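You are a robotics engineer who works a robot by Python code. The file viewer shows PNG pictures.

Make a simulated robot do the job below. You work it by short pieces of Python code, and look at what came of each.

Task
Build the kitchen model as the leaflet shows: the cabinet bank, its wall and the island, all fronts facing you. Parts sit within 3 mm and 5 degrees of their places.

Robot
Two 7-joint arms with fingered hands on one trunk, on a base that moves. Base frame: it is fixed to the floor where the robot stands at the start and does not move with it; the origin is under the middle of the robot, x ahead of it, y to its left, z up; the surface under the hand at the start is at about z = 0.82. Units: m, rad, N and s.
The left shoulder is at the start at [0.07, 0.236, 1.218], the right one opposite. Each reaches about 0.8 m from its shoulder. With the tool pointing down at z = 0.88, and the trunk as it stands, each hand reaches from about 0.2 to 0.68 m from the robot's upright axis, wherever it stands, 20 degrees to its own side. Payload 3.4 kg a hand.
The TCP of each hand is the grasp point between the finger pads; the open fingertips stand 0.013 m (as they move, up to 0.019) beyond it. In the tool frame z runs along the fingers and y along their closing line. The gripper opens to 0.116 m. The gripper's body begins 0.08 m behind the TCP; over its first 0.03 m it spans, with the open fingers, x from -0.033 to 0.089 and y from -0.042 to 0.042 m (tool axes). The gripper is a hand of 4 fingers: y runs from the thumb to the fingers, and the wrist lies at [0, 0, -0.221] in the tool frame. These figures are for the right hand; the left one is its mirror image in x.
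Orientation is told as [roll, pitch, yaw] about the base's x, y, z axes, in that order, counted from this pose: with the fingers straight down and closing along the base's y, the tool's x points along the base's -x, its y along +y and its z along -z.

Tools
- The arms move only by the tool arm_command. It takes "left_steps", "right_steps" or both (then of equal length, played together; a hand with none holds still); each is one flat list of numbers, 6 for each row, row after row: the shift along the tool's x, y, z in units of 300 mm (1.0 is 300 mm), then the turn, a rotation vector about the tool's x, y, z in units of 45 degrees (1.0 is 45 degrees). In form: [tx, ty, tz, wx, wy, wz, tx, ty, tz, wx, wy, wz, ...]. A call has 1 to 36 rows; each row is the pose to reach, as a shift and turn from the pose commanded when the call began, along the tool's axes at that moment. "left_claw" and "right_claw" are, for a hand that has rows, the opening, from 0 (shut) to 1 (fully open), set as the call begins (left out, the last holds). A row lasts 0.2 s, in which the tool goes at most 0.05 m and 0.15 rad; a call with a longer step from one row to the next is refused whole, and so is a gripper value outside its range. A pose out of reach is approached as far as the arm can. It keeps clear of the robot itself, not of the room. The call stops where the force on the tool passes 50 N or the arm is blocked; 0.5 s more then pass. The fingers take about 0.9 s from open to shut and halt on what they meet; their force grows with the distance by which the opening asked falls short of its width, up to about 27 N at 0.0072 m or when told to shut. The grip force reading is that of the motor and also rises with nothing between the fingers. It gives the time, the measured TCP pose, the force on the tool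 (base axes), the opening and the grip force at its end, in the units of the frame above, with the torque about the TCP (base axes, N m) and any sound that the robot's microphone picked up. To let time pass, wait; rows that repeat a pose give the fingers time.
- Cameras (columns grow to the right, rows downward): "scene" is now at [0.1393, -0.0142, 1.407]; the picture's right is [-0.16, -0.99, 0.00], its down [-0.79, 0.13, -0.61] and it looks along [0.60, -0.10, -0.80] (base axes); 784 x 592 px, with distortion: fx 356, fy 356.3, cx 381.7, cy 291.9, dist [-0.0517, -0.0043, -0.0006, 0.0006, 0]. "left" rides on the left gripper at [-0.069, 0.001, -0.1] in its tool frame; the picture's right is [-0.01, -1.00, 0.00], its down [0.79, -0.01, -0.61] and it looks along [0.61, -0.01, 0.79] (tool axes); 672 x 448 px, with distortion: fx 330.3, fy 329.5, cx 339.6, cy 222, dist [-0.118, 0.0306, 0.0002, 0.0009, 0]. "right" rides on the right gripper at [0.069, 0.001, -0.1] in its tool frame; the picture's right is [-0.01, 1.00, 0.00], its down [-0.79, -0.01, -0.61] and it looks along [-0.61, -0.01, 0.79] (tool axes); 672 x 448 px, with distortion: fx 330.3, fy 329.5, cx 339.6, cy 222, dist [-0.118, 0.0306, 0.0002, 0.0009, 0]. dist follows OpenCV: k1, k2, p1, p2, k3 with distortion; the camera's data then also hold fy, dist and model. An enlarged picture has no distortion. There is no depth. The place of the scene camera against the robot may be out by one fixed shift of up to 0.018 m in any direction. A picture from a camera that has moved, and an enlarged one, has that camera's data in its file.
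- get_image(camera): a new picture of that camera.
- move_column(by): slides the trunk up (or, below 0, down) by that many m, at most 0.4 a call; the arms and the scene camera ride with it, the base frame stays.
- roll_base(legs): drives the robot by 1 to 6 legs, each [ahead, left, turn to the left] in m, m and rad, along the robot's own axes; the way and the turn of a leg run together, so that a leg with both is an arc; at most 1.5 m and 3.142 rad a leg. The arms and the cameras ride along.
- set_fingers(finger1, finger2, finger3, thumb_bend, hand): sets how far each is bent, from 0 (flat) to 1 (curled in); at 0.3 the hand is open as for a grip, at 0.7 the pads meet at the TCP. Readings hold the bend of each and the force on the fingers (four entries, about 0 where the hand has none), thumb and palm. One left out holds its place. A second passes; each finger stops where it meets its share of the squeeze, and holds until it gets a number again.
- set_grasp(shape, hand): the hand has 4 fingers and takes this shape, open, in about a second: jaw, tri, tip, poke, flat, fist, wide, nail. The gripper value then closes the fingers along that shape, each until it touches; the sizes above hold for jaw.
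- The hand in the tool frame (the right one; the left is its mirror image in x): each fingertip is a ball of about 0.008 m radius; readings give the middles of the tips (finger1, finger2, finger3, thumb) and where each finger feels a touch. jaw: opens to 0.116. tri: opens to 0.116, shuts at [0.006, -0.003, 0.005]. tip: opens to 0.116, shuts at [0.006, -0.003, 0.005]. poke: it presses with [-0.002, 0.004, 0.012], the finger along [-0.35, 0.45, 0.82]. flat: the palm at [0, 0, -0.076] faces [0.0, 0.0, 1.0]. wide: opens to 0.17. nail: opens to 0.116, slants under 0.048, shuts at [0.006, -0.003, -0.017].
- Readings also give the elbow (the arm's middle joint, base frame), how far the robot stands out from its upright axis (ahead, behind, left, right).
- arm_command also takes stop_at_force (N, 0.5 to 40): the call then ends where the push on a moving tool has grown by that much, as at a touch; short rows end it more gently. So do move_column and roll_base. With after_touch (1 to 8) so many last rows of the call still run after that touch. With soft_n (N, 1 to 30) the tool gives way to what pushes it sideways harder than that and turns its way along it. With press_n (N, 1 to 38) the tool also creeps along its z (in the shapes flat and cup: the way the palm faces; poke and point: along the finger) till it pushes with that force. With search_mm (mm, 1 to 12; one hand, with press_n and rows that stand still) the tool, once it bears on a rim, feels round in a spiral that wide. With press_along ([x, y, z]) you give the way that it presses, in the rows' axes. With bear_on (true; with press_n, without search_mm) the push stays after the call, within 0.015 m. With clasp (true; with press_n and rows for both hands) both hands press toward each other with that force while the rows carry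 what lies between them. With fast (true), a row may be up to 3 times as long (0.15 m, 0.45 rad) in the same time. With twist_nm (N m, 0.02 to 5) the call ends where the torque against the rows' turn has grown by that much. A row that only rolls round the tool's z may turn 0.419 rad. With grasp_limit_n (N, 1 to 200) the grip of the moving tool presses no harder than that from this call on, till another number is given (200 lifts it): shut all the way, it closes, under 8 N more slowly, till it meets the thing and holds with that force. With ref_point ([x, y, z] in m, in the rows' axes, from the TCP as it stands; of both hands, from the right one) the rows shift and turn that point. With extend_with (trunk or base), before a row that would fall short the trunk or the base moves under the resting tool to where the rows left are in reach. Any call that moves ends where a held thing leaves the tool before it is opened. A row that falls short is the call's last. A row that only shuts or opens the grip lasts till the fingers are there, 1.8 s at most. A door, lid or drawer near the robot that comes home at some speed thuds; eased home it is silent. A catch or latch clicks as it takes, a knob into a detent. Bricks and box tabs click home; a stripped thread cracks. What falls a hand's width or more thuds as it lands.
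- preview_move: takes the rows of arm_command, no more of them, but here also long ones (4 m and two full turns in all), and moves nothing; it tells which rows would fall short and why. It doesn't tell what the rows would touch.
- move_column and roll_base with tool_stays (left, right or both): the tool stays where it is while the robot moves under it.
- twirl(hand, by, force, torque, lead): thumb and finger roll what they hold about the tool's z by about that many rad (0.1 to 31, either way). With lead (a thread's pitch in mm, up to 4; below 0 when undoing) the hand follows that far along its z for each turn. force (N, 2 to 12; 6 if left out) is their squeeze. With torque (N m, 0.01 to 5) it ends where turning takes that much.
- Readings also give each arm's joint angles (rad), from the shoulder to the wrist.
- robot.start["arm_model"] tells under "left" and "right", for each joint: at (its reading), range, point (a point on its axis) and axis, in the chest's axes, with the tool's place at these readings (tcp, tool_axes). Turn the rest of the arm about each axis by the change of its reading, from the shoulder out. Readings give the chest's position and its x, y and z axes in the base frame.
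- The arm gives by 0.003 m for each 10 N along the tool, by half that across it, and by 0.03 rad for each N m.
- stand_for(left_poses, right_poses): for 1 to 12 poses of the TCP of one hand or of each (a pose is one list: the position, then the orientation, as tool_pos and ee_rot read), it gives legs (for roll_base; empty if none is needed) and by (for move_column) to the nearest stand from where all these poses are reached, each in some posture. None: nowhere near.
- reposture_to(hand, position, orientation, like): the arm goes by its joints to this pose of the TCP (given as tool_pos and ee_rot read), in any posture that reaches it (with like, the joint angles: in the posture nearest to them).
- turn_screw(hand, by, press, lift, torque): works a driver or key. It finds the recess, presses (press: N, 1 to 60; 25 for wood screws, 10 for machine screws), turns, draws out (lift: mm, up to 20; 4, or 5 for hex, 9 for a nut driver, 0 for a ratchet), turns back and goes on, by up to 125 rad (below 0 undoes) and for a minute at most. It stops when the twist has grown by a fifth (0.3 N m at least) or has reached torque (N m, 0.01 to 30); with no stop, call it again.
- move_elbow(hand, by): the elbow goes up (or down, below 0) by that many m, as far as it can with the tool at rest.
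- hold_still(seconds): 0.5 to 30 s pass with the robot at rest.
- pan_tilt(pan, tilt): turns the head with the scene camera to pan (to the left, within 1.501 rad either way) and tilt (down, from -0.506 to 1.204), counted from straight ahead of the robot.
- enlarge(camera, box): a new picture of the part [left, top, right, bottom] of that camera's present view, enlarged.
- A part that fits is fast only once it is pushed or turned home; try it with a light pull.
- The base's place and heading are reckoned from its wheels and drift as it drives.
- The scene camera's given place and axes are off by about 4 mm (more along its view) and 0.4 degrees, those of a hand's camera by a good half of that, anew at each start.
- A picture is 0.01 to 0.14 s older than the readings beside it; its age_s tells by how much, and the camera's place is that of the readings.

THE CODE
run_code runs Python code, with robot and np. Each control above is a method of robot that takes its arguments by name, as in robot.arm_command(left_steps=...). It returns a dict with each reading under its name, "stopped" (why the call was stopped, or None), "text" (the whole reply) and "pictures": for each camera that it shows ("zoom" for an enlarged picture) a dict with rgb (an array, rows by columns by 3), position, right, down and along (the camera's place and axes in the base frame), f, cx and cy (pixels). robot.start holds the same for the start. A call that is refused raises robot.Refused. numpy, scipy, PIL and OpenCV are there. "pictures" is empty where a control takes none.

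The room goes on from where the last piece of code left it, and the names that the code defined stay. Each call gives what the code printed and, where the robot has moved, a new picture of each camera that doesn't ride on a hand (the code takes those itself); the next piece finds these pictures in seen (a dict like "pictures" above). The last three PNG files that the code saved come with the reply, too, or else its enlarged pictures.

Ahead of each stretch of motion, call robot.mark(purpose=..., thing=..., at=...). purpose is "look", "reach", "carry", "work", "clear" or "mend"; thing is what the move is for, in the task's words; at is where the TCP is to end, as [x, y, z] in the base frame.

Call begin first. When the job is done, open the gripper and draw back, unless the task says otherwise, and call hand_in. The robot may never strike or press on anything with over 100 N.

Request:
begin()

```text
The code runs in /workdir/runs/start0.
time_s: 0.0
left_tool_pos: [0.463, 0.1648, 1.1102]
left_ee_rot: [0.002, 0.0, -0.001]
left_wrist_force: [-0.2, -0.2, -0.9]
left_wrist_torque: [0.01, -0.02, 0.01]
left_opening: 0.1159
left_grasp_force: 0.1
left_shape: jaw
left_bend: [0.3, 0.3, 0.3, 0.3]
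left_finger forces: [0.0, 0.0, 0.0, 0.1, 0.0, 0.0]
left_fingertips: [[-0.0187, 0.0662, 0.005], [0.0191, 0.0664, 0.0052], [0.0191, -0.0667, 0.0046], [-0.0182, -0.0656, 0.0047]]
left_joint angles: [1.464, 0.688, -1.086, 1.761, -1.578, 1.995, -0.52]
left_elbow: [0.2991, 0.3911, 1.2072]
right_tool_pos: [0.4424, -0.244, 1.1214]
right_ee_rot: [0.002, 0.002, 0.0]
right_wrist_force: [-0.2, -0.5, 0.8]
right_wrist_torque: [-0.02, -0.01, 0.02]
right_opening: 0.116
right_grasp_force: 0.1
right_shape: jaw
right_bend: [0.3, 0.3, 0.3, 0.3]
right_finger forces: [0.0, 0.0, 0.0, 0.0, 0.0, 0.0]
right_fingertips: [[0.019, 0.0667, 0.0049], [-0.0191, 0.0662, 0.005], [-0.0185, -0.066, 0.0051], [0.0194, -0.0659, 0.0048]]
right_joint angles: [1.459, 0.946, -1.038, 1.866, -1.504, 2.011, 2.489]
right_elbow: [0.2522, -0.4409, 1.2113]
trunk travel left (down, up): [-0.725, 0.215]
robot x, y, heading: [0.0012, -0.0031, 0.002]
stands out: [0.559, 0.263, 0.464, 0.518]
chest position: [0.0039, -0.0, 1.2176]
chest axes: [[1.0, 0.0, -0.0029], [0.0, 1.0, 0.0003], [0.0029, -0.0003, 1.0]]
head pan, tilt: [-0.161, 0.916]
at 0 s; pictures: scene
```

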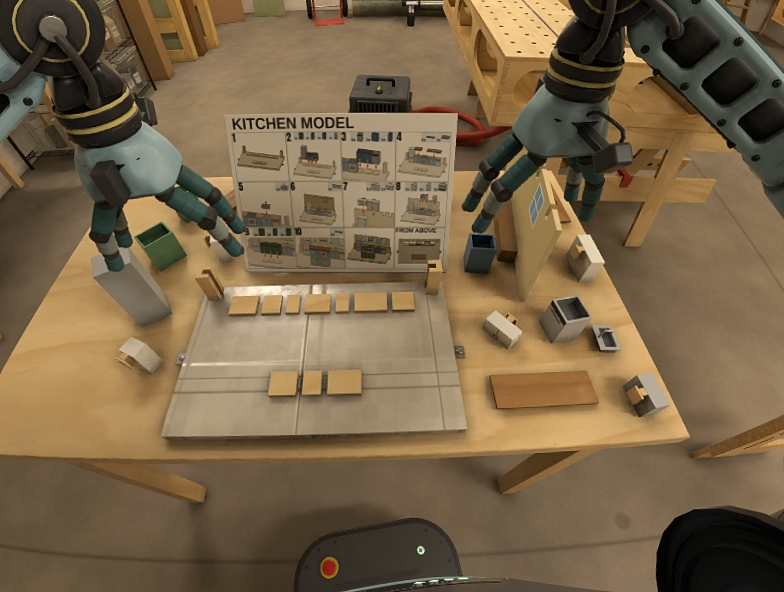

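```python
from PIL import Image
import cv2, os
def sv(p,name):
    Image.fromarray(p['rgb']).save(name)
def zoom(cam,box,name):
    r=robot.enlarge(camera=cam,box=box)
    p=r['pictures']['zoom']
    sv(p,name)
    return p
print(robot.start.keys())
z=zoom('scene',[220,105,465,280],'leaf.png')
print({k:v for k,v in z.items() if k!='rgb'}, z['rgb'].shape)
print({k:v for k,v in robot.start['pictures']['scene'].items() if k!='rgb'})
print(robot.start['arm_model'])
```

```text
dict_keys(['stopped', 'text', 'time_s', 'left_tool_pos', 'left_ee_rot', 'left_wrist_force', 'left_wrist_torque', 'left_opening', 'left_grasp_force', 'left_shape', 'left_bend', 'left_finger forces', 'left_fingertips', 'left_joint angles', 'left_elbow', 'right_tool_pos', 'right_ee_rot', 'right_wrist_force', 'right_wrist_torque', 'right_opening', 'right_grasp_force', 'right_shape', 'right_bend', 'right_finger forces', 'right_fingertips', 'right_joint angles', 'right_elbow', 'trunk travel left (down, up)', 'robot x, y, heading', 'stands out', 'chest position', 'chest axes', 'head pan, tilt', 'pictures', 'arm_model'])
{'position': array([ 0.1393, -0.0142,  1.407 ]), 'right': array([-1.590e-01, -9.873e-01,  1.000e-04]), 'down': array([-0.7852,  0.1264, -0.6062]), 'along': array([ 0.5984, -0.0965, -0.7953]), 'f': 1111.8, 'cx': 519.3, 'cy': 613.6, 'age_s': 0.116} (591, 784, 3)
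{'position': array([ 0.1393, -0.0142,  1.407 ]), 'right': array([-1.590e-01, -9.873e-01,  1.000e-04]), 'down': array([-0.7852,  0.1264, -0.6062]), 'along': array([ 0.5984, -0.0965, -0.7953]), 'f': 356.0, 'cx': 381.7, 'cy': 291.9, 'fy': 356.3, 'dist': array([-0.0517, -0.0043, -0.0006,  0.0006,  0.    ]), 'model': 'radial', 'age_s': 0.116}
{'left': {'at': [1.46485, 0.68749, -1.08577, 1.76104, -1.57795, 1.99509, -0.51958], 'range': [[-1.15192, 2.96706], [-0.40143, 2.56563], [-2.56563, 2.56563], [0.03491, 2.51327], [-2.86234, 2.86234], [-2.00713, 2.00713], [-3.00197, 3.00197]], 'point': [[0.0665, 0.1696, 0.0002], [0.0665, 0.2365, 0.0002], [0.1295, 0.2885, -0.0063], [0.2941, 0.3904, -0.0099], [0.3628, 0.3277, 0.0302], [0.4556, 0.1644, 0.1157], [0.456, 0.1645, 0.0607]], 'axis': [[0.0, -1.0, 0.0003], [0.1029, 0.0003, 0.9947], [-0.7688, -0.6345, 0.0797], [0.2033, -0.3606, -0.9103], [-0.4501, 0.7912, -0.414], [0.8681, 0.4964, 0.005], [-0.0056, -0.0003, 1.0]], 'slides': [False, False, False, False, False, False, False], 'tcp': [0.4569, 0.1645, -0.1058], 'tool_axes': [[-1.0, 0.0001, -0.0056], [0.0001, 1.0, 0.0003], [0.0056, 0.0003, -1.0]]}, 'right': {'at': [1.45944, 0.94597, -1.03899, 1.86646, -1.50395, 2.01062, 2.48849], 'range': [[-1.15192, 2.96706], [-0.40143, 2.56563], [-2.56563, 2.56563], [0.03491, 2.51327], [-2.86234, 2.86234], [-2.00713, 2.00713], [-3.00197, 3.00197]], 'point': [[0.0665, -0.1688, 0.0003], [0.0665, -0.2357, 0.0004], [0.1142, -0.3023, -0.0048], [0.247, -0.4431, -0.0046], [0.3224, -0.3913, 0.0388], [0.4355, -0.243, 0.1272], [0.4357, -0.243, 0.0722]], 'axis': [[0.0, -1.0, 0.0003], [-0.1082, -0.0003, -0.9941], [0.5815, -0.8111, -0.063], [-0.3157, -0.2963, 0.9014], [0.5478, 0.7187, 0.4281], [-0.7941, 0.6077, -0.0042], [0.0049, -0.0005, -1.0]], 'slides': [False, False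, False, False, False, False, False], 'tcp': [0.4365, -0.2431, -0.0942], 'tool_axes': [[-1.0, 0.0001, -0.0049], [0.0001, 1.0, -0.0005], [0.0049, -0.0005, -1.0]]}}
at 0 s; pictures: leaf.png
```

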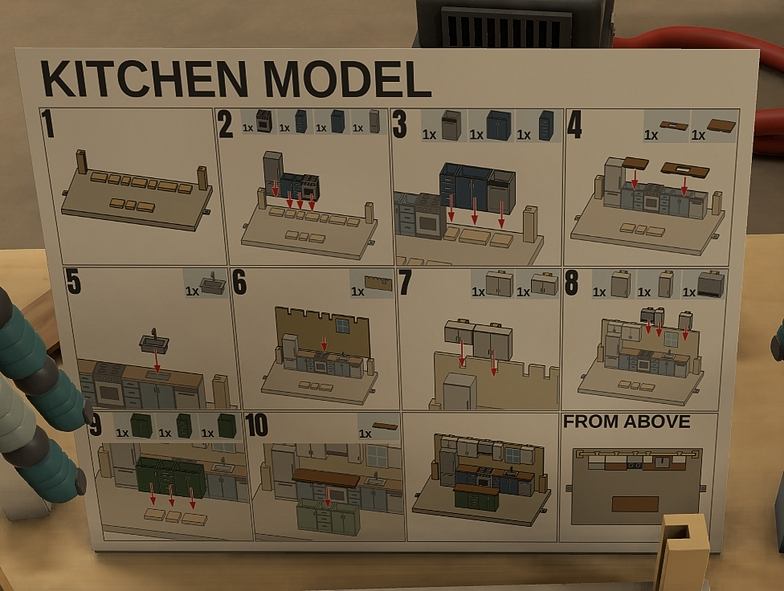

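```python
z=zoom('scene',[283,130,343,185],'p2.png')
z=zoom('scene',[338,130,398,185],'p3.png')
z=zoom('scene',[392,130,452,185],'p4.png')
print(z['f'],z['rgb'].shape)
```

```text
3726.4 (591, 784, 3)
at 0 s; pictures: p2.png, p3.png, p4.png
```

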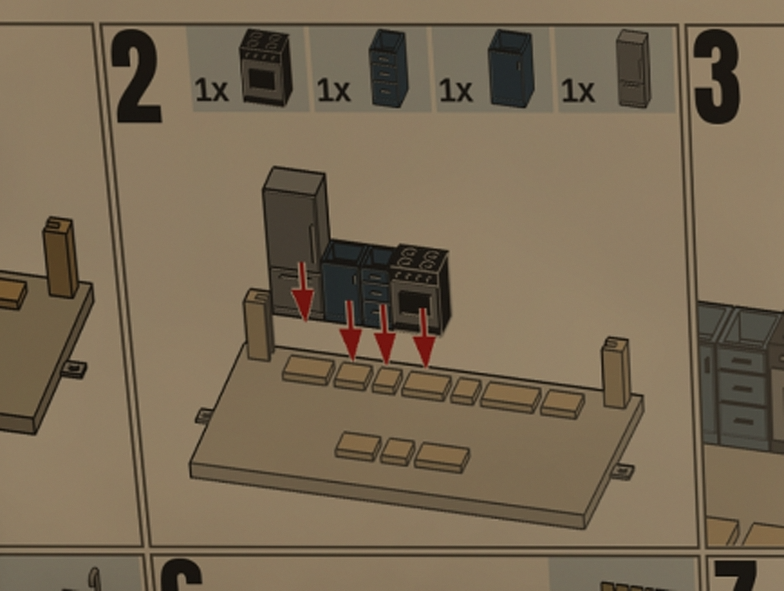

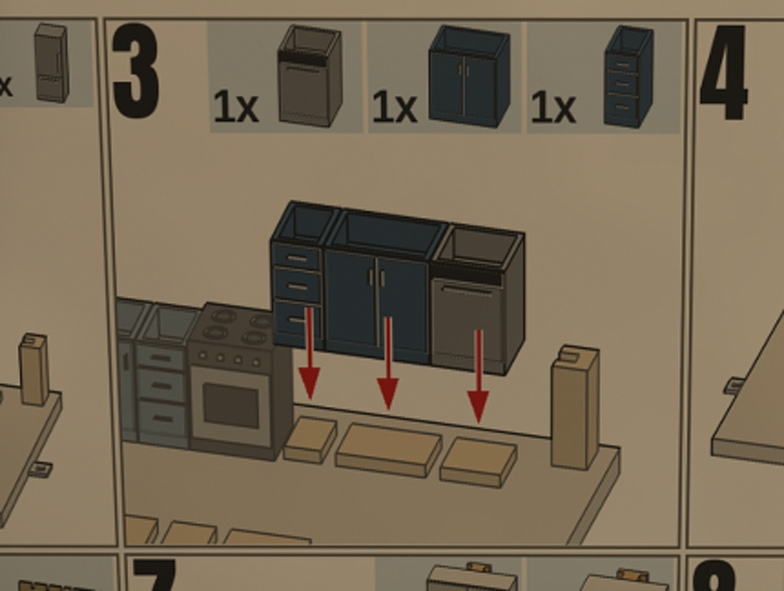

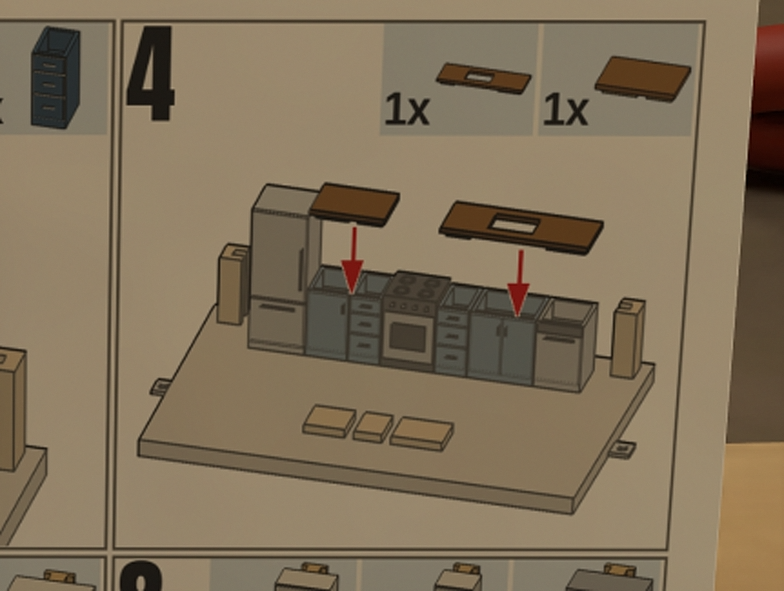

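```python
z=zoom('scene',[236,178,296,230],'p5.png')
z=zoom('scene',[286,178,346,230],'p6.png')
z=zoom('scene',[338,178,398,230],'p7.png')
```

```text
at 0 s; pictures: p5.png, p6.png, p7.png
```

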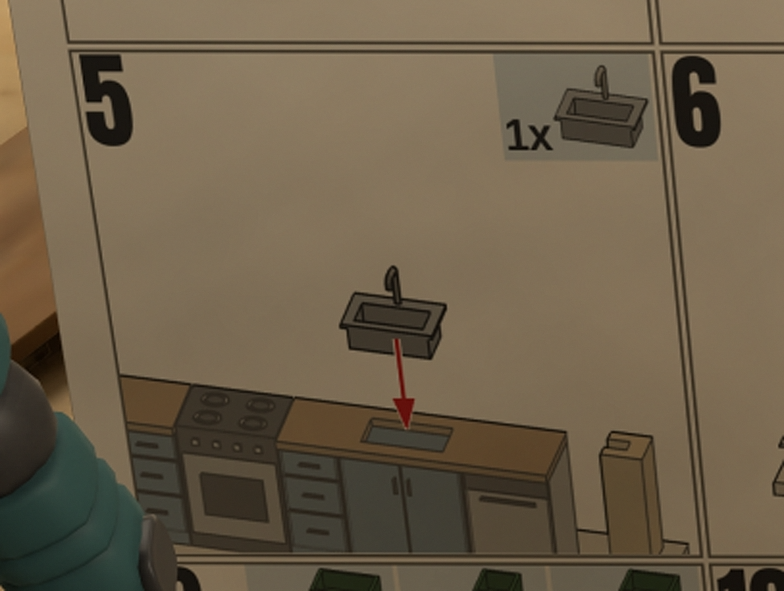

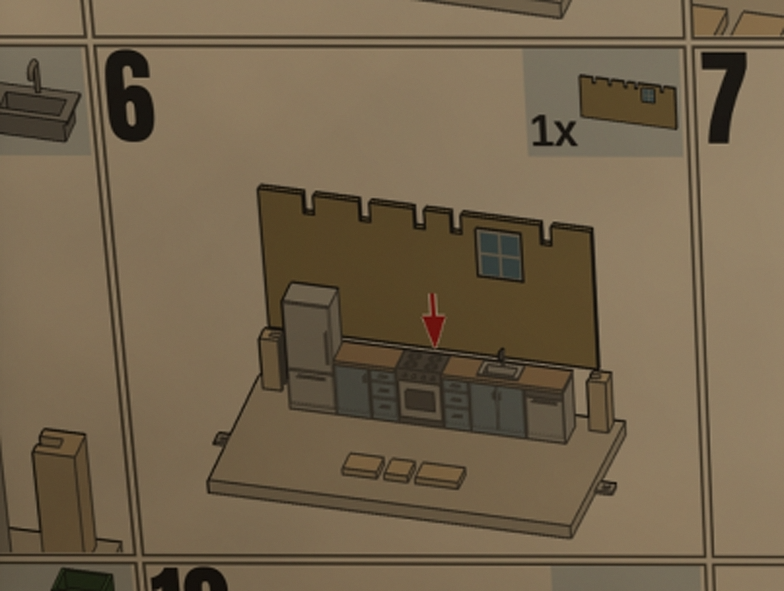

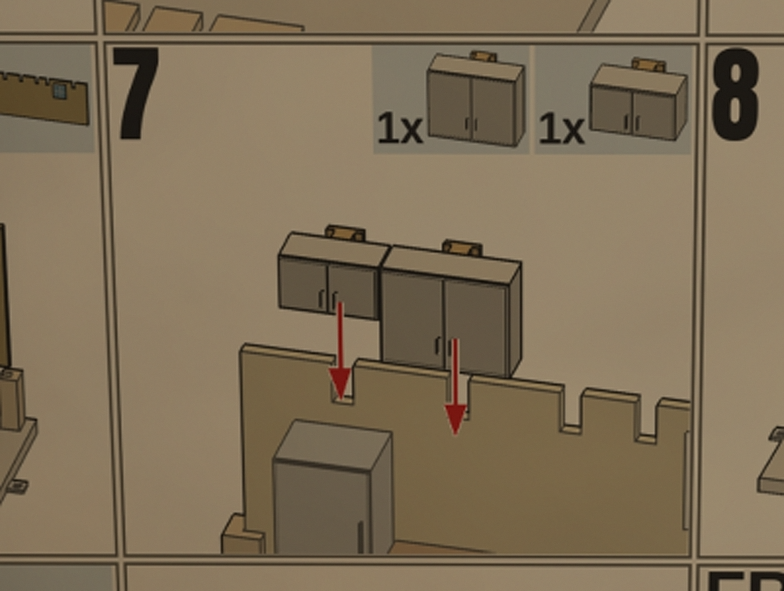

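```python
z=zoom('scene',[390,178,450,230],'p8.png')
z=zoom('scene',[242,224,300,270],'p9.png')
z=zoom('scene',[290,224,348,270],'p10.png')
```

```text
at 0 s; pictures: p8.png, p9.png, p10.png
```

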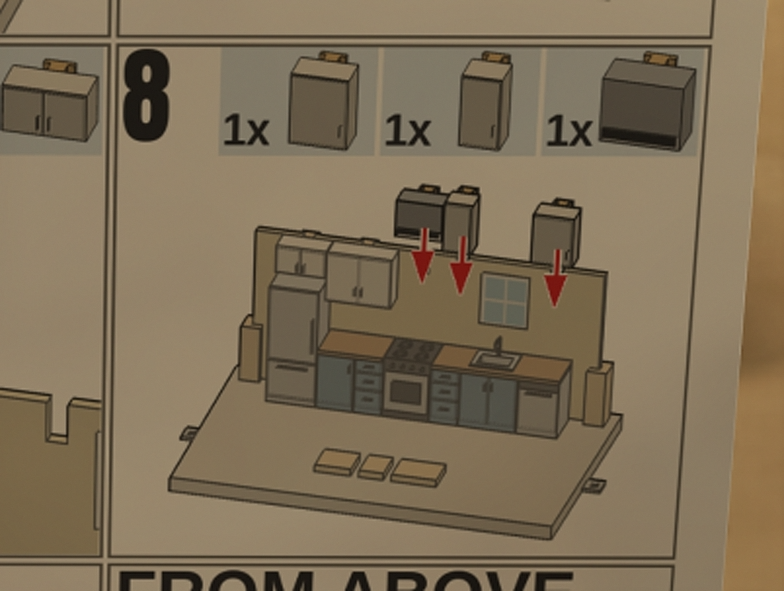

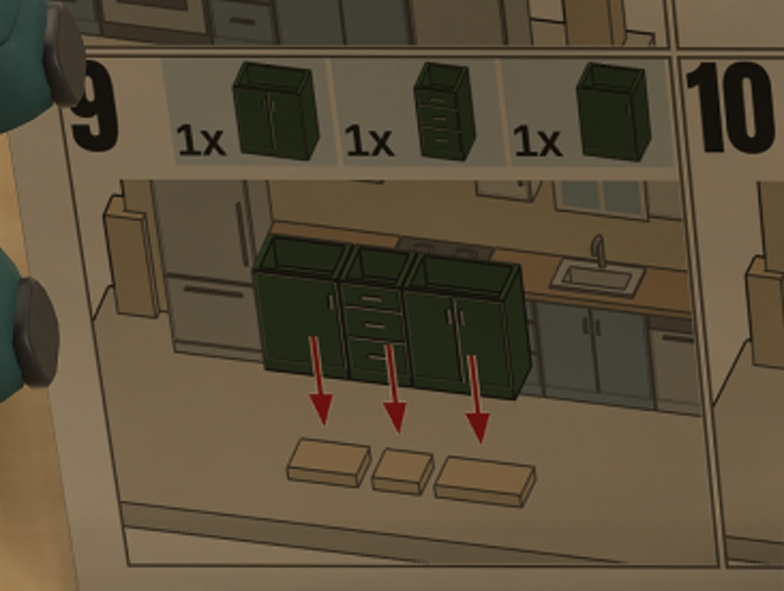

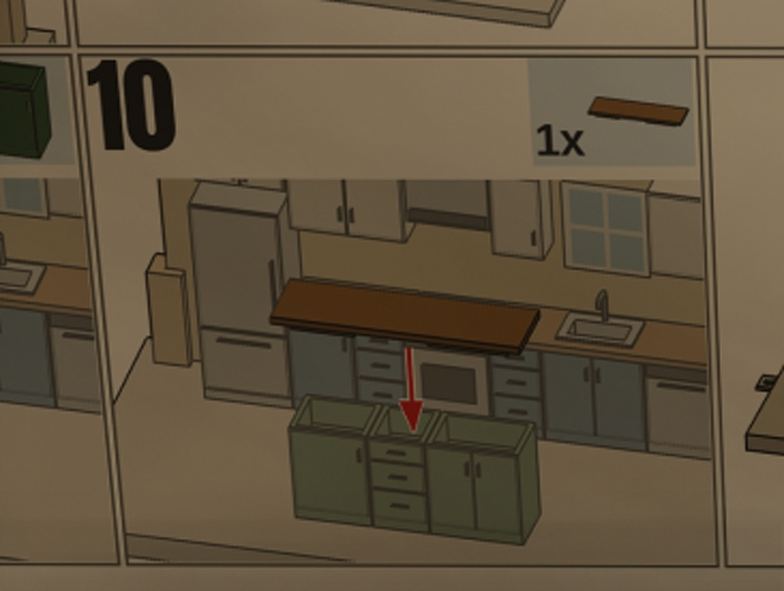

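```python
z=zoom('scene',[340,224,398,270],'p11.png')
z=zoom('scene',[390,224,448,270],'p12.png')
z=zoom('scene',[230,130,290,185],'p1.png')
```

```text
at 0 s; pictures: p11.png, p12.png, p1.png
```

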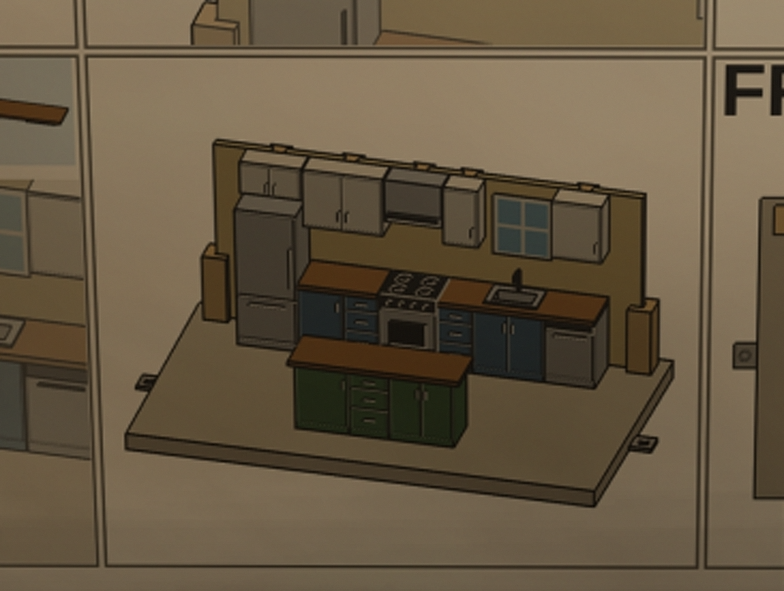

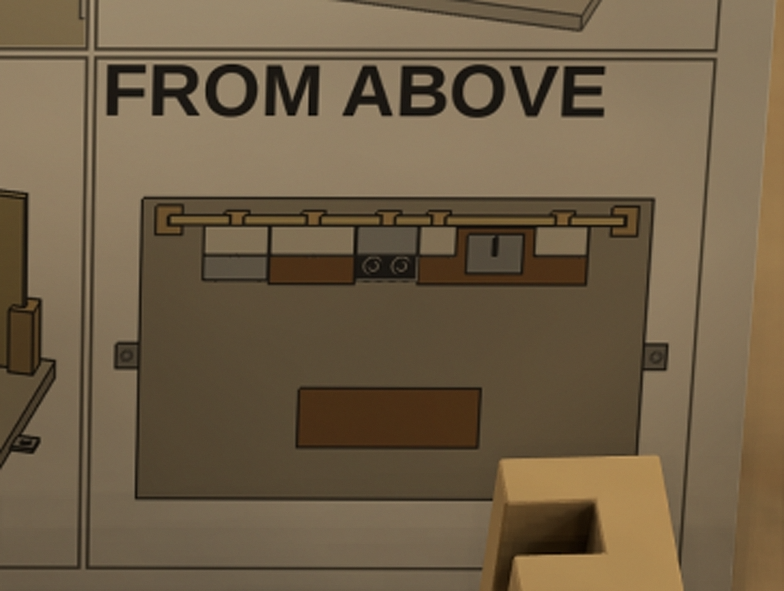

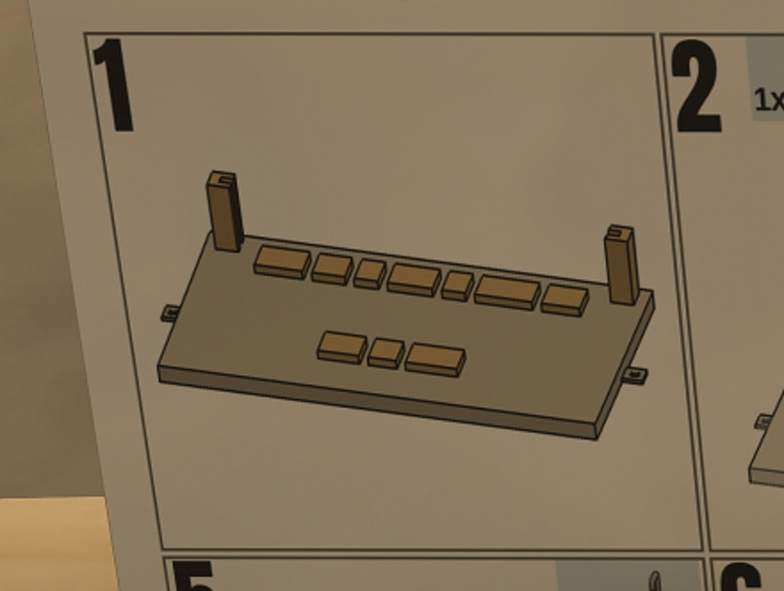

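```python
z=zoom('scene',[60,170,280,390],'a.png')
z=zoom('scene',[450,150,680,320],'b.png')
z=zoom('scene',[460,270,700,450],'c.png')
```

```text
at 0 s; pictures: a.png, b.png, c.png
```

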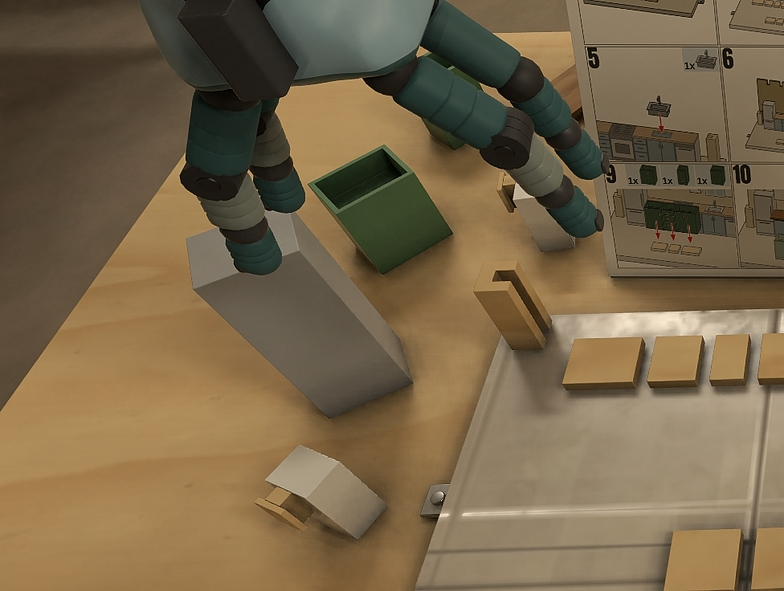

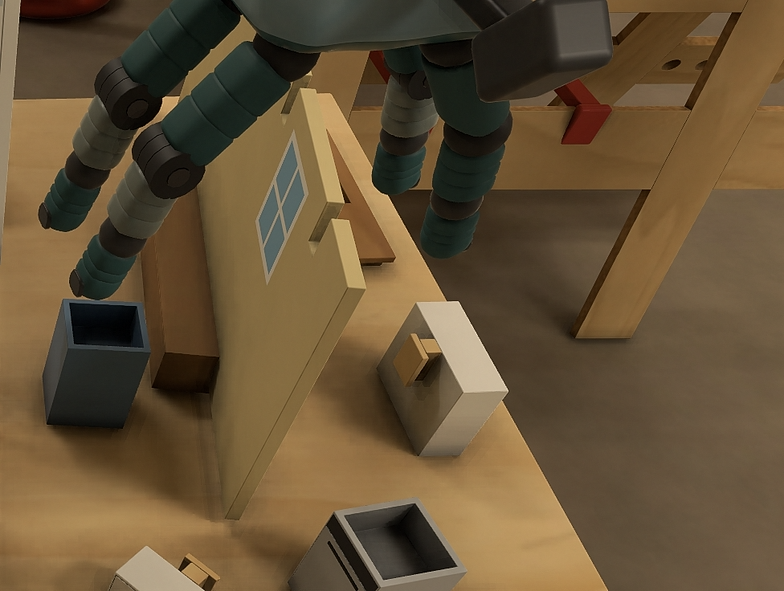

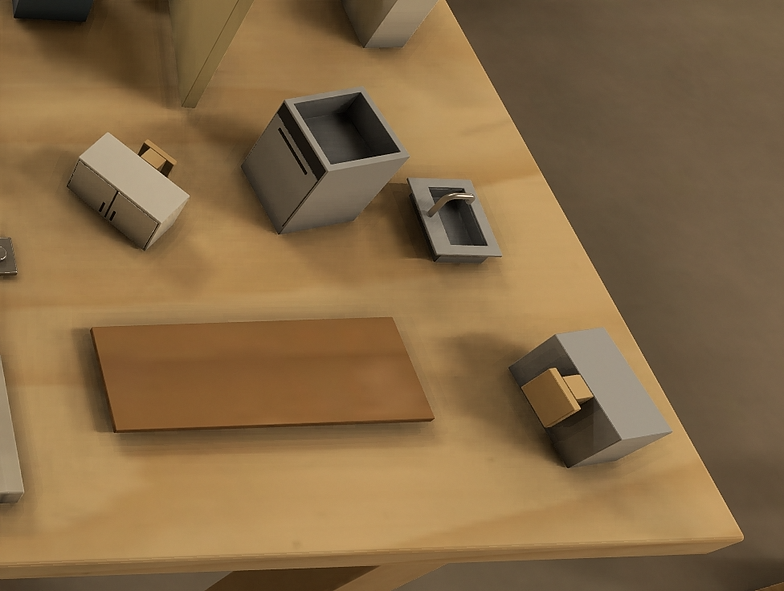

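```python
def img(cam,name=None):
    r=robot.get_image(camera=cam)
    p=r['pictures'][cam]
    if name: sv(p,name)
    return p
L0=img('left','l.png'); R0=img('right','r.png')
z=zoom('scene',[150,250,480,450],'c.png')
for p in (L0,R0): print({k:v for k,v in p.items() if k!='rgb'})
```

```text
{'position': array([0.5317, 0.1631, 1.21  ]), 'right': array([ 0.0092, -1.    , -0.0015]), 'down': array([-0.7948, -0.0082,  0.6067]), 'along': array([-0.6067, -0.0044, -0.7949]), 'f': 330.3, 'cx': 339.6, 'cy': 222.0, 'fy': 329.5, 'dist': array([-0.118 ,  0.0306,  0.0002,  0.0009,  0.    ]), 'model': 'radial', 'age_s': 0.12}
{'position': array([ 0.3749, -0.2417,  1.2222]), 'right': array([7.5e-03, 1.0e+00, 8.0e-04]), 'down': array([ 0.7956, -0.0064,  0.6057]), 'along': array([ 0.6057, -0.0039, -0.7956]), 'f': 330.3, 'cx': 339.6, 'cy': 222.0, 'fy': 329.5, 'dist': array([-0.118 ,  0.0306,  0.0002,  0.0009,  0.    ]), 'model': 'radial', 'age_s': 0.113}
at 0 s; pictures: l.png, r.png, c.png
```

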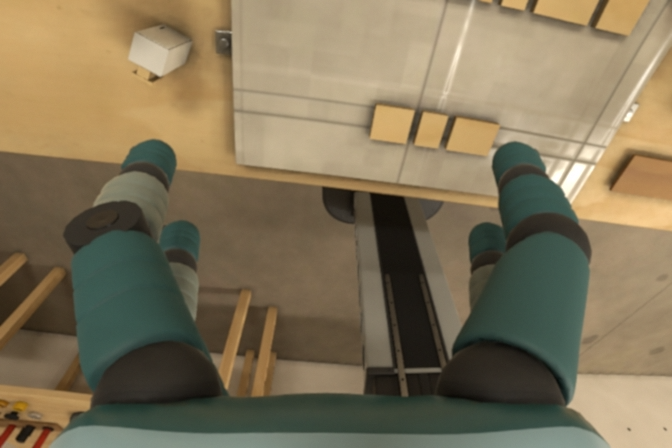

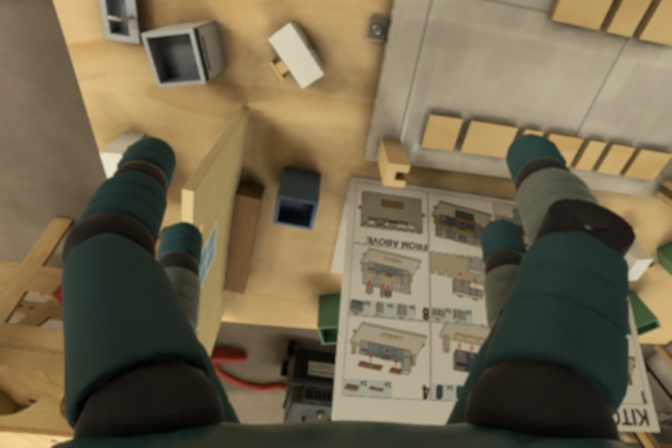

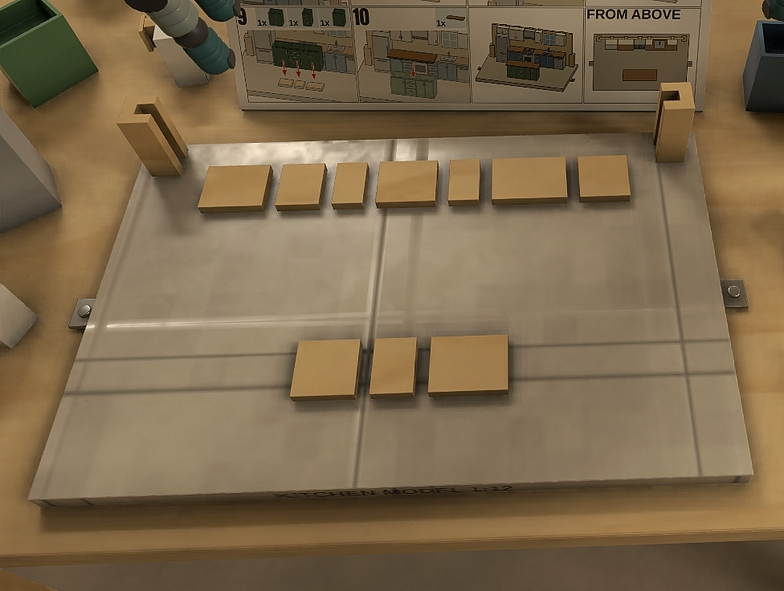

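```python
from scipy.spatial.transform import Rotation as Rot
np.set_printoptions(precision=4,suppress=True,linewidth=150)
def camR(p):
    R=np.stack([p['right'],p['down'],p['along']],1).astype(float)
    u,s,vt=np.linalg.svd(R); return u@vt
def KD(p):
    K=np.array([[p['f'],0,p['cx']],[0,p.get('fy',p['f']),p['cy']],[0,0,1.]])
    D=np.array(p.get('dist',np.zeros(5)),float)
    return K,D
def ray(p,uv):
    K,D=KD(p)
    uv=np.array(uv,float).reshape(-1,1,2)
    n=cv2.undistortPointsIter(uv,K,D,None,None,(3,50,1e-9)).reshape(-1,2)
    d=np.c_[n,np.ones(len(n))]@camR(p).T
    return d/np.linalg.norm(d,axis=1,keepdims=True)
def onz(p,uv,z):
    d=ray(p,uv); o=np.array(p['position'])
    t=(np.array(z)-o[2])/d[:,2]
    return o+d*t[:,None]
def proj(p,P):
    K,D=KD(p)
    P=np.array(P,float).reshape(-1,3)
    c=(P-np.array(p['position']))@camR(p)
    x=c[:,0]/c[:,2]; y=c[:,1]/c[:,2]; r2=x*x+y*y
    k=1+D[0]*r2+D[1]*r2*r2+D[4]*r2**3
    xd=x*k+2*D[2]*x*y+D[3]*(r2+2*x*x); yd=y*k+D[2]*(r2+2*y*y)+2*D[3]*x*y
    o=np.c_[K[0,0]*xd+K[0,2],K[1,1]*yd+K[1,2]]
    o[(c[:,2]<=0)|(r2>4)]=-1e4
    return o
def ortho(p,xr,yr,z,res=0.001,grid=0.05,name=None):
    xs=np.arange(xr[1],xr[0],-res); ys=np.arange(yr[1],yr[0],-res)
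    X,Y=np.meshgrid(xs,ys,indexing='ij')
    uv=proj(p,np.c_[X.ravel(),Y.ravel(),np.full(X.size,z)]).reshape(X.shape+(2,)).astype(np.float32)
    im=cv2.remap(p['rgb'],uv[...,0],uv[...,1],cv2.INTER_CUBIC).copy()
    if grid:
        for x in np.arange(np.ceil(xr[0]/grid)*grid,xr[1],grid):
            r=int(round((xr[1]-x)/res)); cv2.line(im,(0,r),(8,r),(255,255,0),1); cv2.putText(im,'%.2f'%x,(10,r+4),0,0.35,(255,255,0),1)
            for y in np.arange(np.ceil(yr[0]/grid)*grid,yr[1],grid):
                c=int(round((yr[1]-y)/res)); cv2.circle(im,(c,r),1,(255,0,0),-1)
        for y in np.arange(np.ceil(yr[0]/grid)*grid,yr[1],grid):
            c=int(round((yr[1]-y)/res)); cv2.line(im,(c,0),(c,8),(255,255,0),1); cv2.putText(im,'%.2f'%y,(c-14,20),0,0.35,(255,255,0),1)
    if name: Image.fromarray(im).save(name)
    return im
def tri(obs):
    A=np.zeros((3,3));b=np.zeros(3)
    for p,uv in obs:
        d=ray(p,uv)[0];M=np.eye(3)-np.outer(d,d);A+=M;b+=M@np.array(p['position'])
    P=np.linalg.solve(A,b)
    return P,[float(np.linalg.norm(np.cross(ray(p,uv)[0],P-np.array(p['position'])))) for p,uv in obs]
S0=img('scene')
ortho(S0,(0.2,1.1),(-0.8,0.7),0.82,0.0012,name='o.png')
ortho(R0,(0.3,1.1),(-0.75,0.45),0.82,0.0012,name='o2.png')
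ortho(L0,(0.2,0.6),(-0.5,0.7),0.82,0.0012,name='o3.png');
```

```text
at 0 s; pictures: o.png, o2.png, o3.png
```

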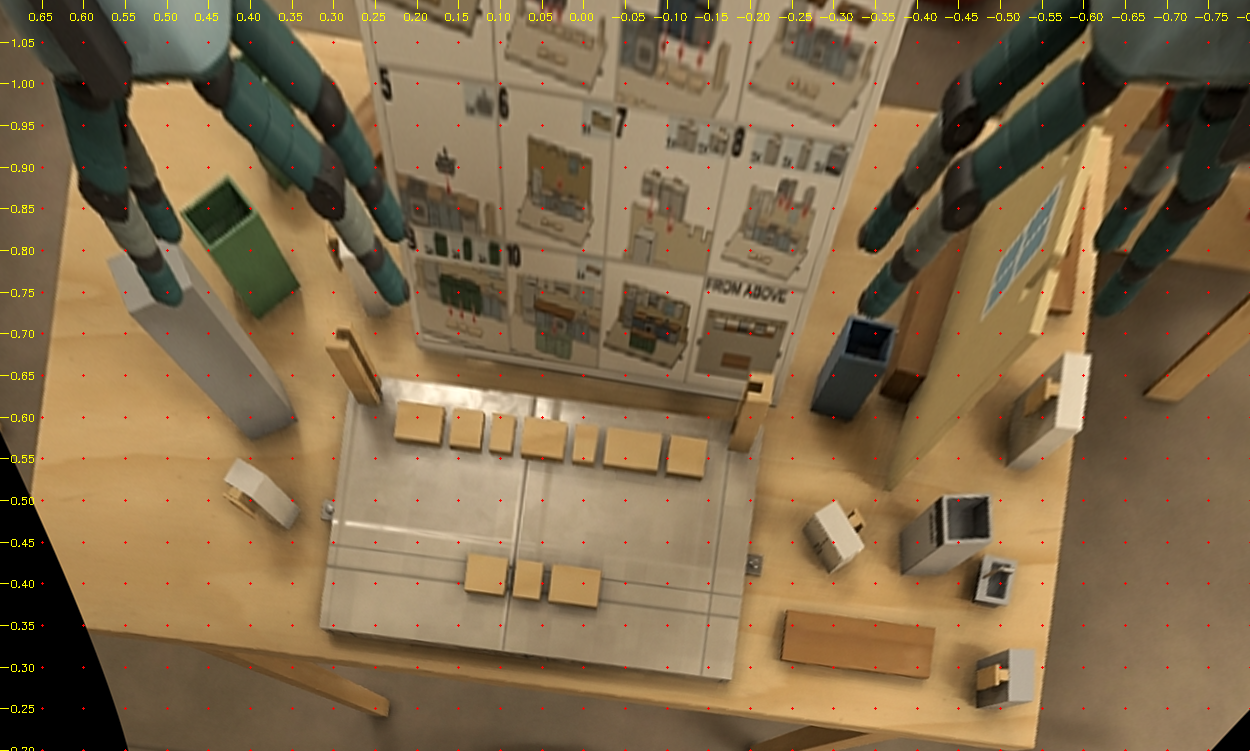

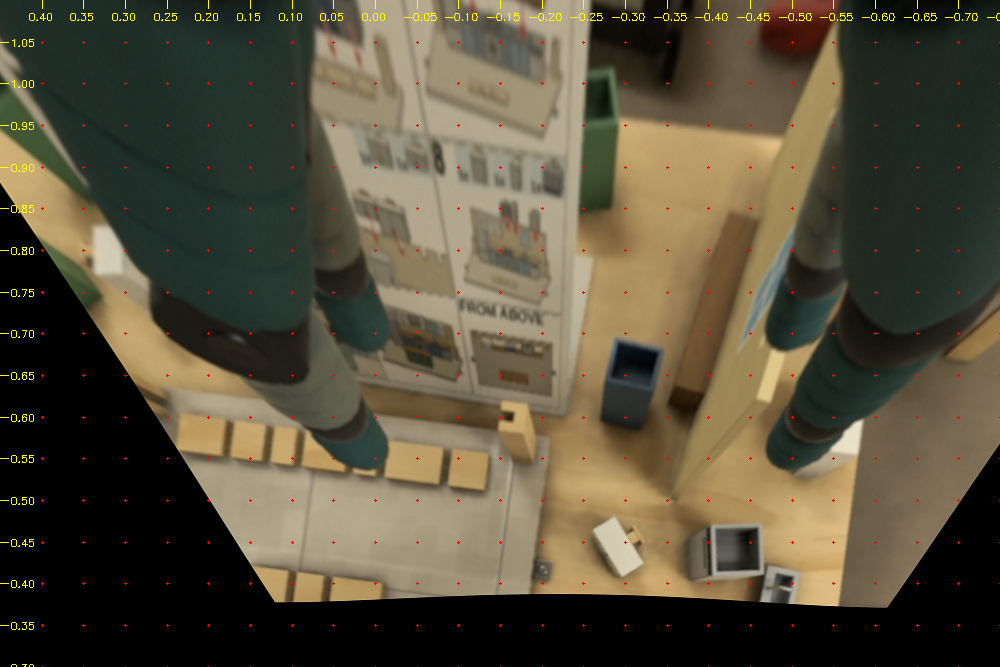

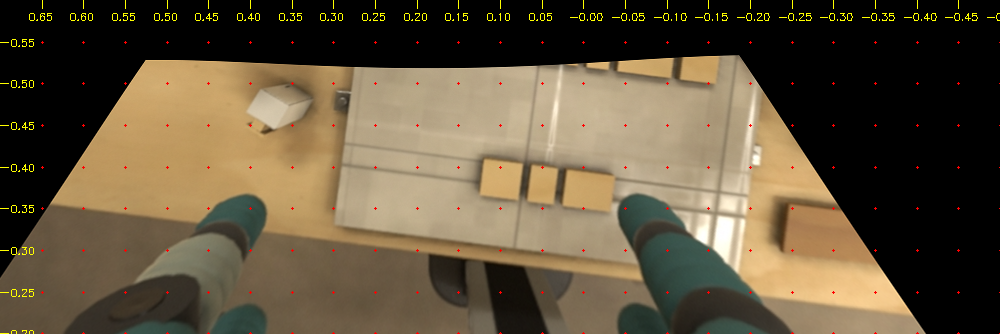

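```python
robot.mark(purpose="look",thing="room round the table",at=[0.463,0.165,1.11])
r=robot.pan_tilt(pan=0.95,tilt=0.75)
print(r['text'])
SL=img('scene','a.png')
```

```text
time_s: 1.7
left_tool_pos: [0.4633, 0.1649, 1.1101]
left_ee_rot: [0.002, 0.002, -0.001]
left_wrist_force: [-0.6, 0.6, -0.5]
left_wrist_torque: [0.02, 0.01, 0.0]
left_opening: 0.1159
left_grasp_force: 0.1
left_shape: jaw
left_bend: [0.3, 0.3, 0.3, 0.3]
left_finger forces: [0.0, 0.0, 0.0, 0.1, 0.0, 0.0]
left_fingertips: [[-0.0187, 0.0662, 0.005], [0.0191, 0.0664, 0.0052], [0.0191, -0.0667, 0.0046], [-0.0182, -0.0656, 0.0047]]
left_joint angles: [1.466, 0.686, -1.086, 1.759, -1.578, 1.995, -0.52]
left_elbow: [0.2991, 0.3911, 1.2072]
right_tool_pos: [0.4426, -0.2441, 1.1212]
right_ee_rot: [0.002, 0.002, 0.0]
right_wrist_force: [-0.4, 0.3, -0.8]
right_wrist_torque: [-0.01, 0.02, 0.0]
right_opening: 0.116
right_grasp_force: 0.1
right_shape: jaw
right_bend: [0.3, 0.3, 0.3, 0.3]
right_finger forces: [0.1, 0.0, 0.0, 0.0, 0.0, 0.0]
right_fingertips: [[0.019, 0.0667, 0.0049], [-0.0191, 0.0662, 0.005], [-0.0185, -0.066, 0.0051], [0.0194, -0.0659, 0.0048]]
right_joint angles: [1.459, 0.946, -1.038, 1.864, -1.504, 2.011, 2.487]
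right_elbow: [0.2522, -0.4409, 1.2113]
trunk travel left (down, up): [-0.725, 0.215]
robot x, y, heading: [0.0012, -0.0031, 0.002]
stands out: [0.559, 0.263, 0.464, 0.518]
chest position: [0.0039, 0.0001, 1.2176]
chest axes: [[1.0, 0.0, -0.0029], [0.0, 1.0, 0.0003], [0.0029, -0.0003, 1.0]]
head pan, tilt: [0.949, 0.75]
at 2 s; pictures: scene, a.png
```

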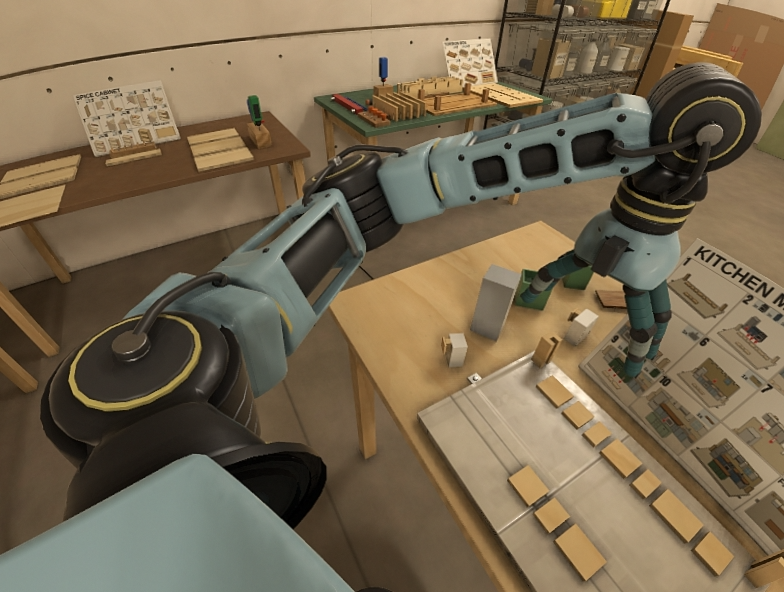

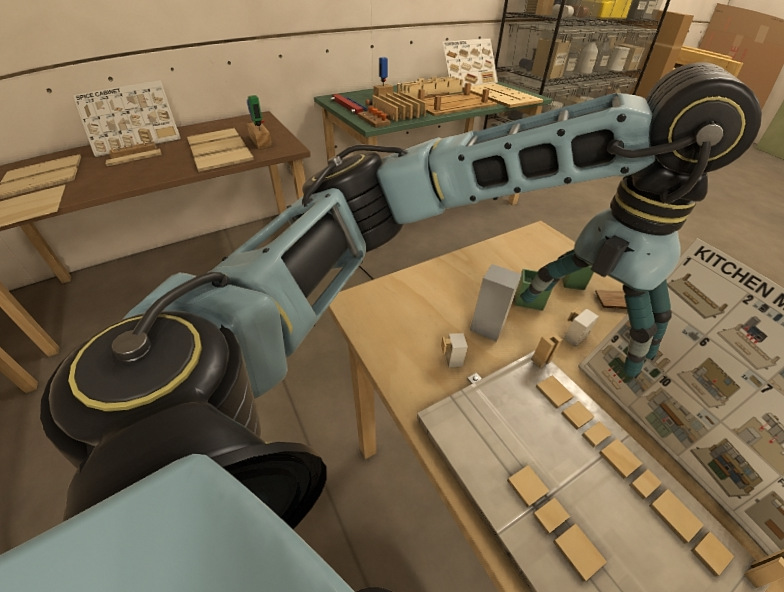

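```python
ZL=zoom('scene',[430,230,650,395],'a.png')
ortho(SL,(-0.8,2.5),(-0.5,2.8),0.0,0.004,0.25,name='o.png')
r=robot.pan_tilt(pan=-0.85,tilt=0.85)
SR=img('scene')
ZR=zoom('scene',[150,150,550,450],'b.png')
```

```text
at 4 s; pictures: scene, a.png, o.png, b.png
```

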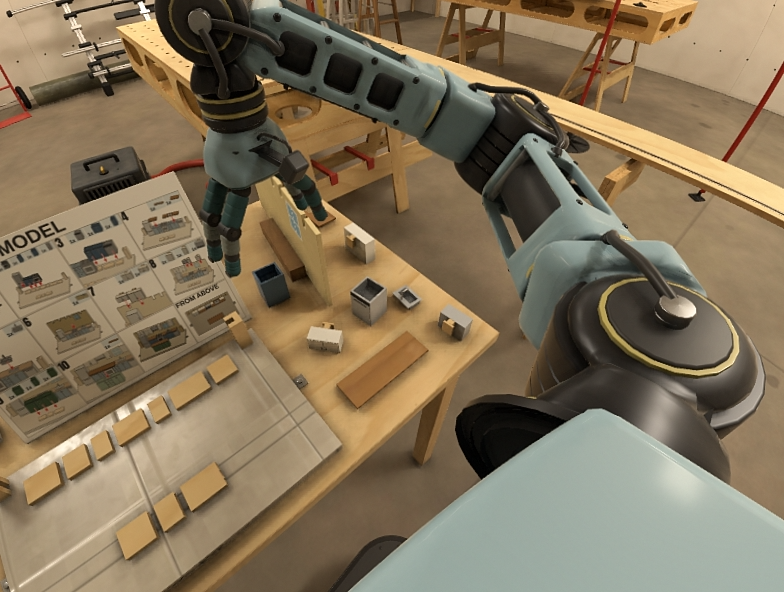

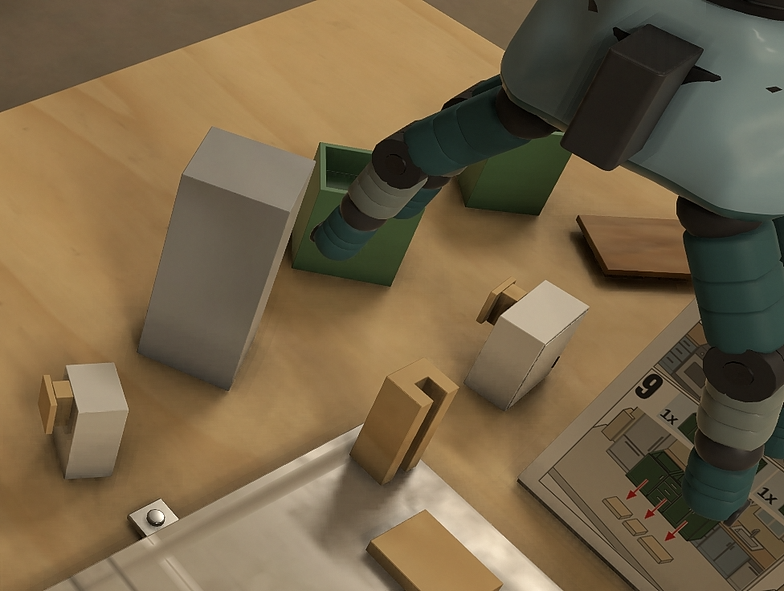

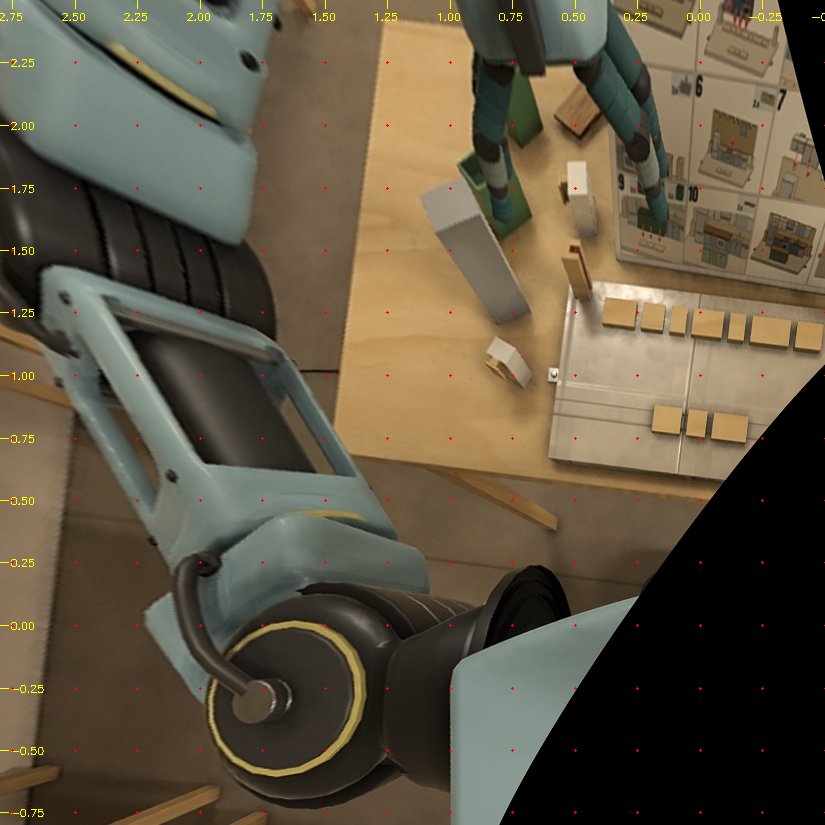

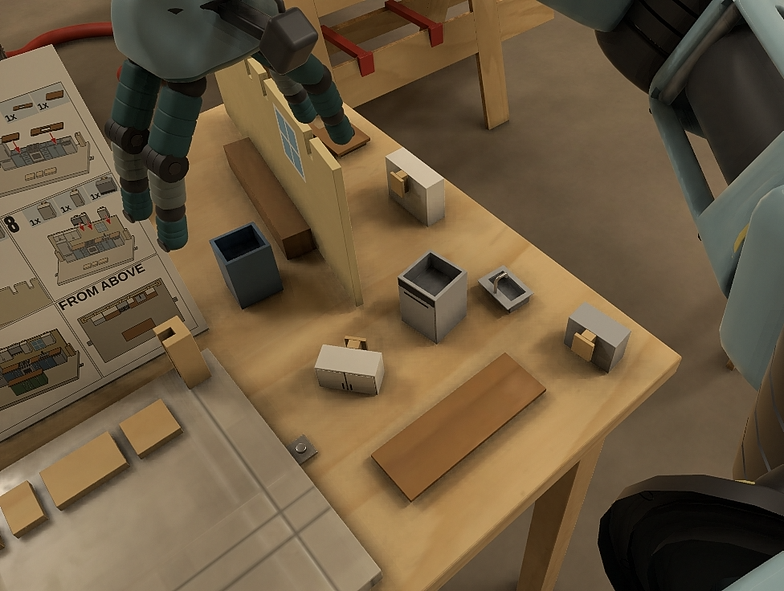

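```python
import time
def zat(cam,P,w=130,name=None,base=None):
    if base is None: base=img(cam)
    H,W=base['rgb'].shape[:2]
    u,v=proj(base,P)[0]; h=w*H/W
    l=min(max(u-w/2,0),W-w); t=min(max(v-h/2,0),H-h)
    r=robot.enlarge(camera=cam,box=[int(round(l)),int(round(t)),int(round(l+w)),int(round(t+h))])
    p=r['pictures']['zoom']
    if name: sv(p,name)
    return p
ZR1=zat('scene',[0.62,-0.33,0.87],130,'a.png',SR)
ZR2=zat('scene',[0.43,-0.37,0.85],130,'b.png',SR)
ZR3=zat('scene',[0.36,-0.46,0.85],130,'c.png',SR)
ZR4=zat('scene',[0.65,-0.52,0.85],130,None,SR)
print(robot.stand_for(right_poses=[[0.9,-0.1,0.88,0,0,1.45]]))
```

```text
{'stopped': None, 'text': 'legs: [[0.225, 0.075, 0.0], [0.0, 0.0, 0.524]]\nby: -0.1', 'legs': [[0.225, 0.075, 0.0], [0.0, 0.0, 0.524]], 'by': -0.1, 'pictures': {}}
at 4 s; pictures: scene, a.png, b.png, c.png
```

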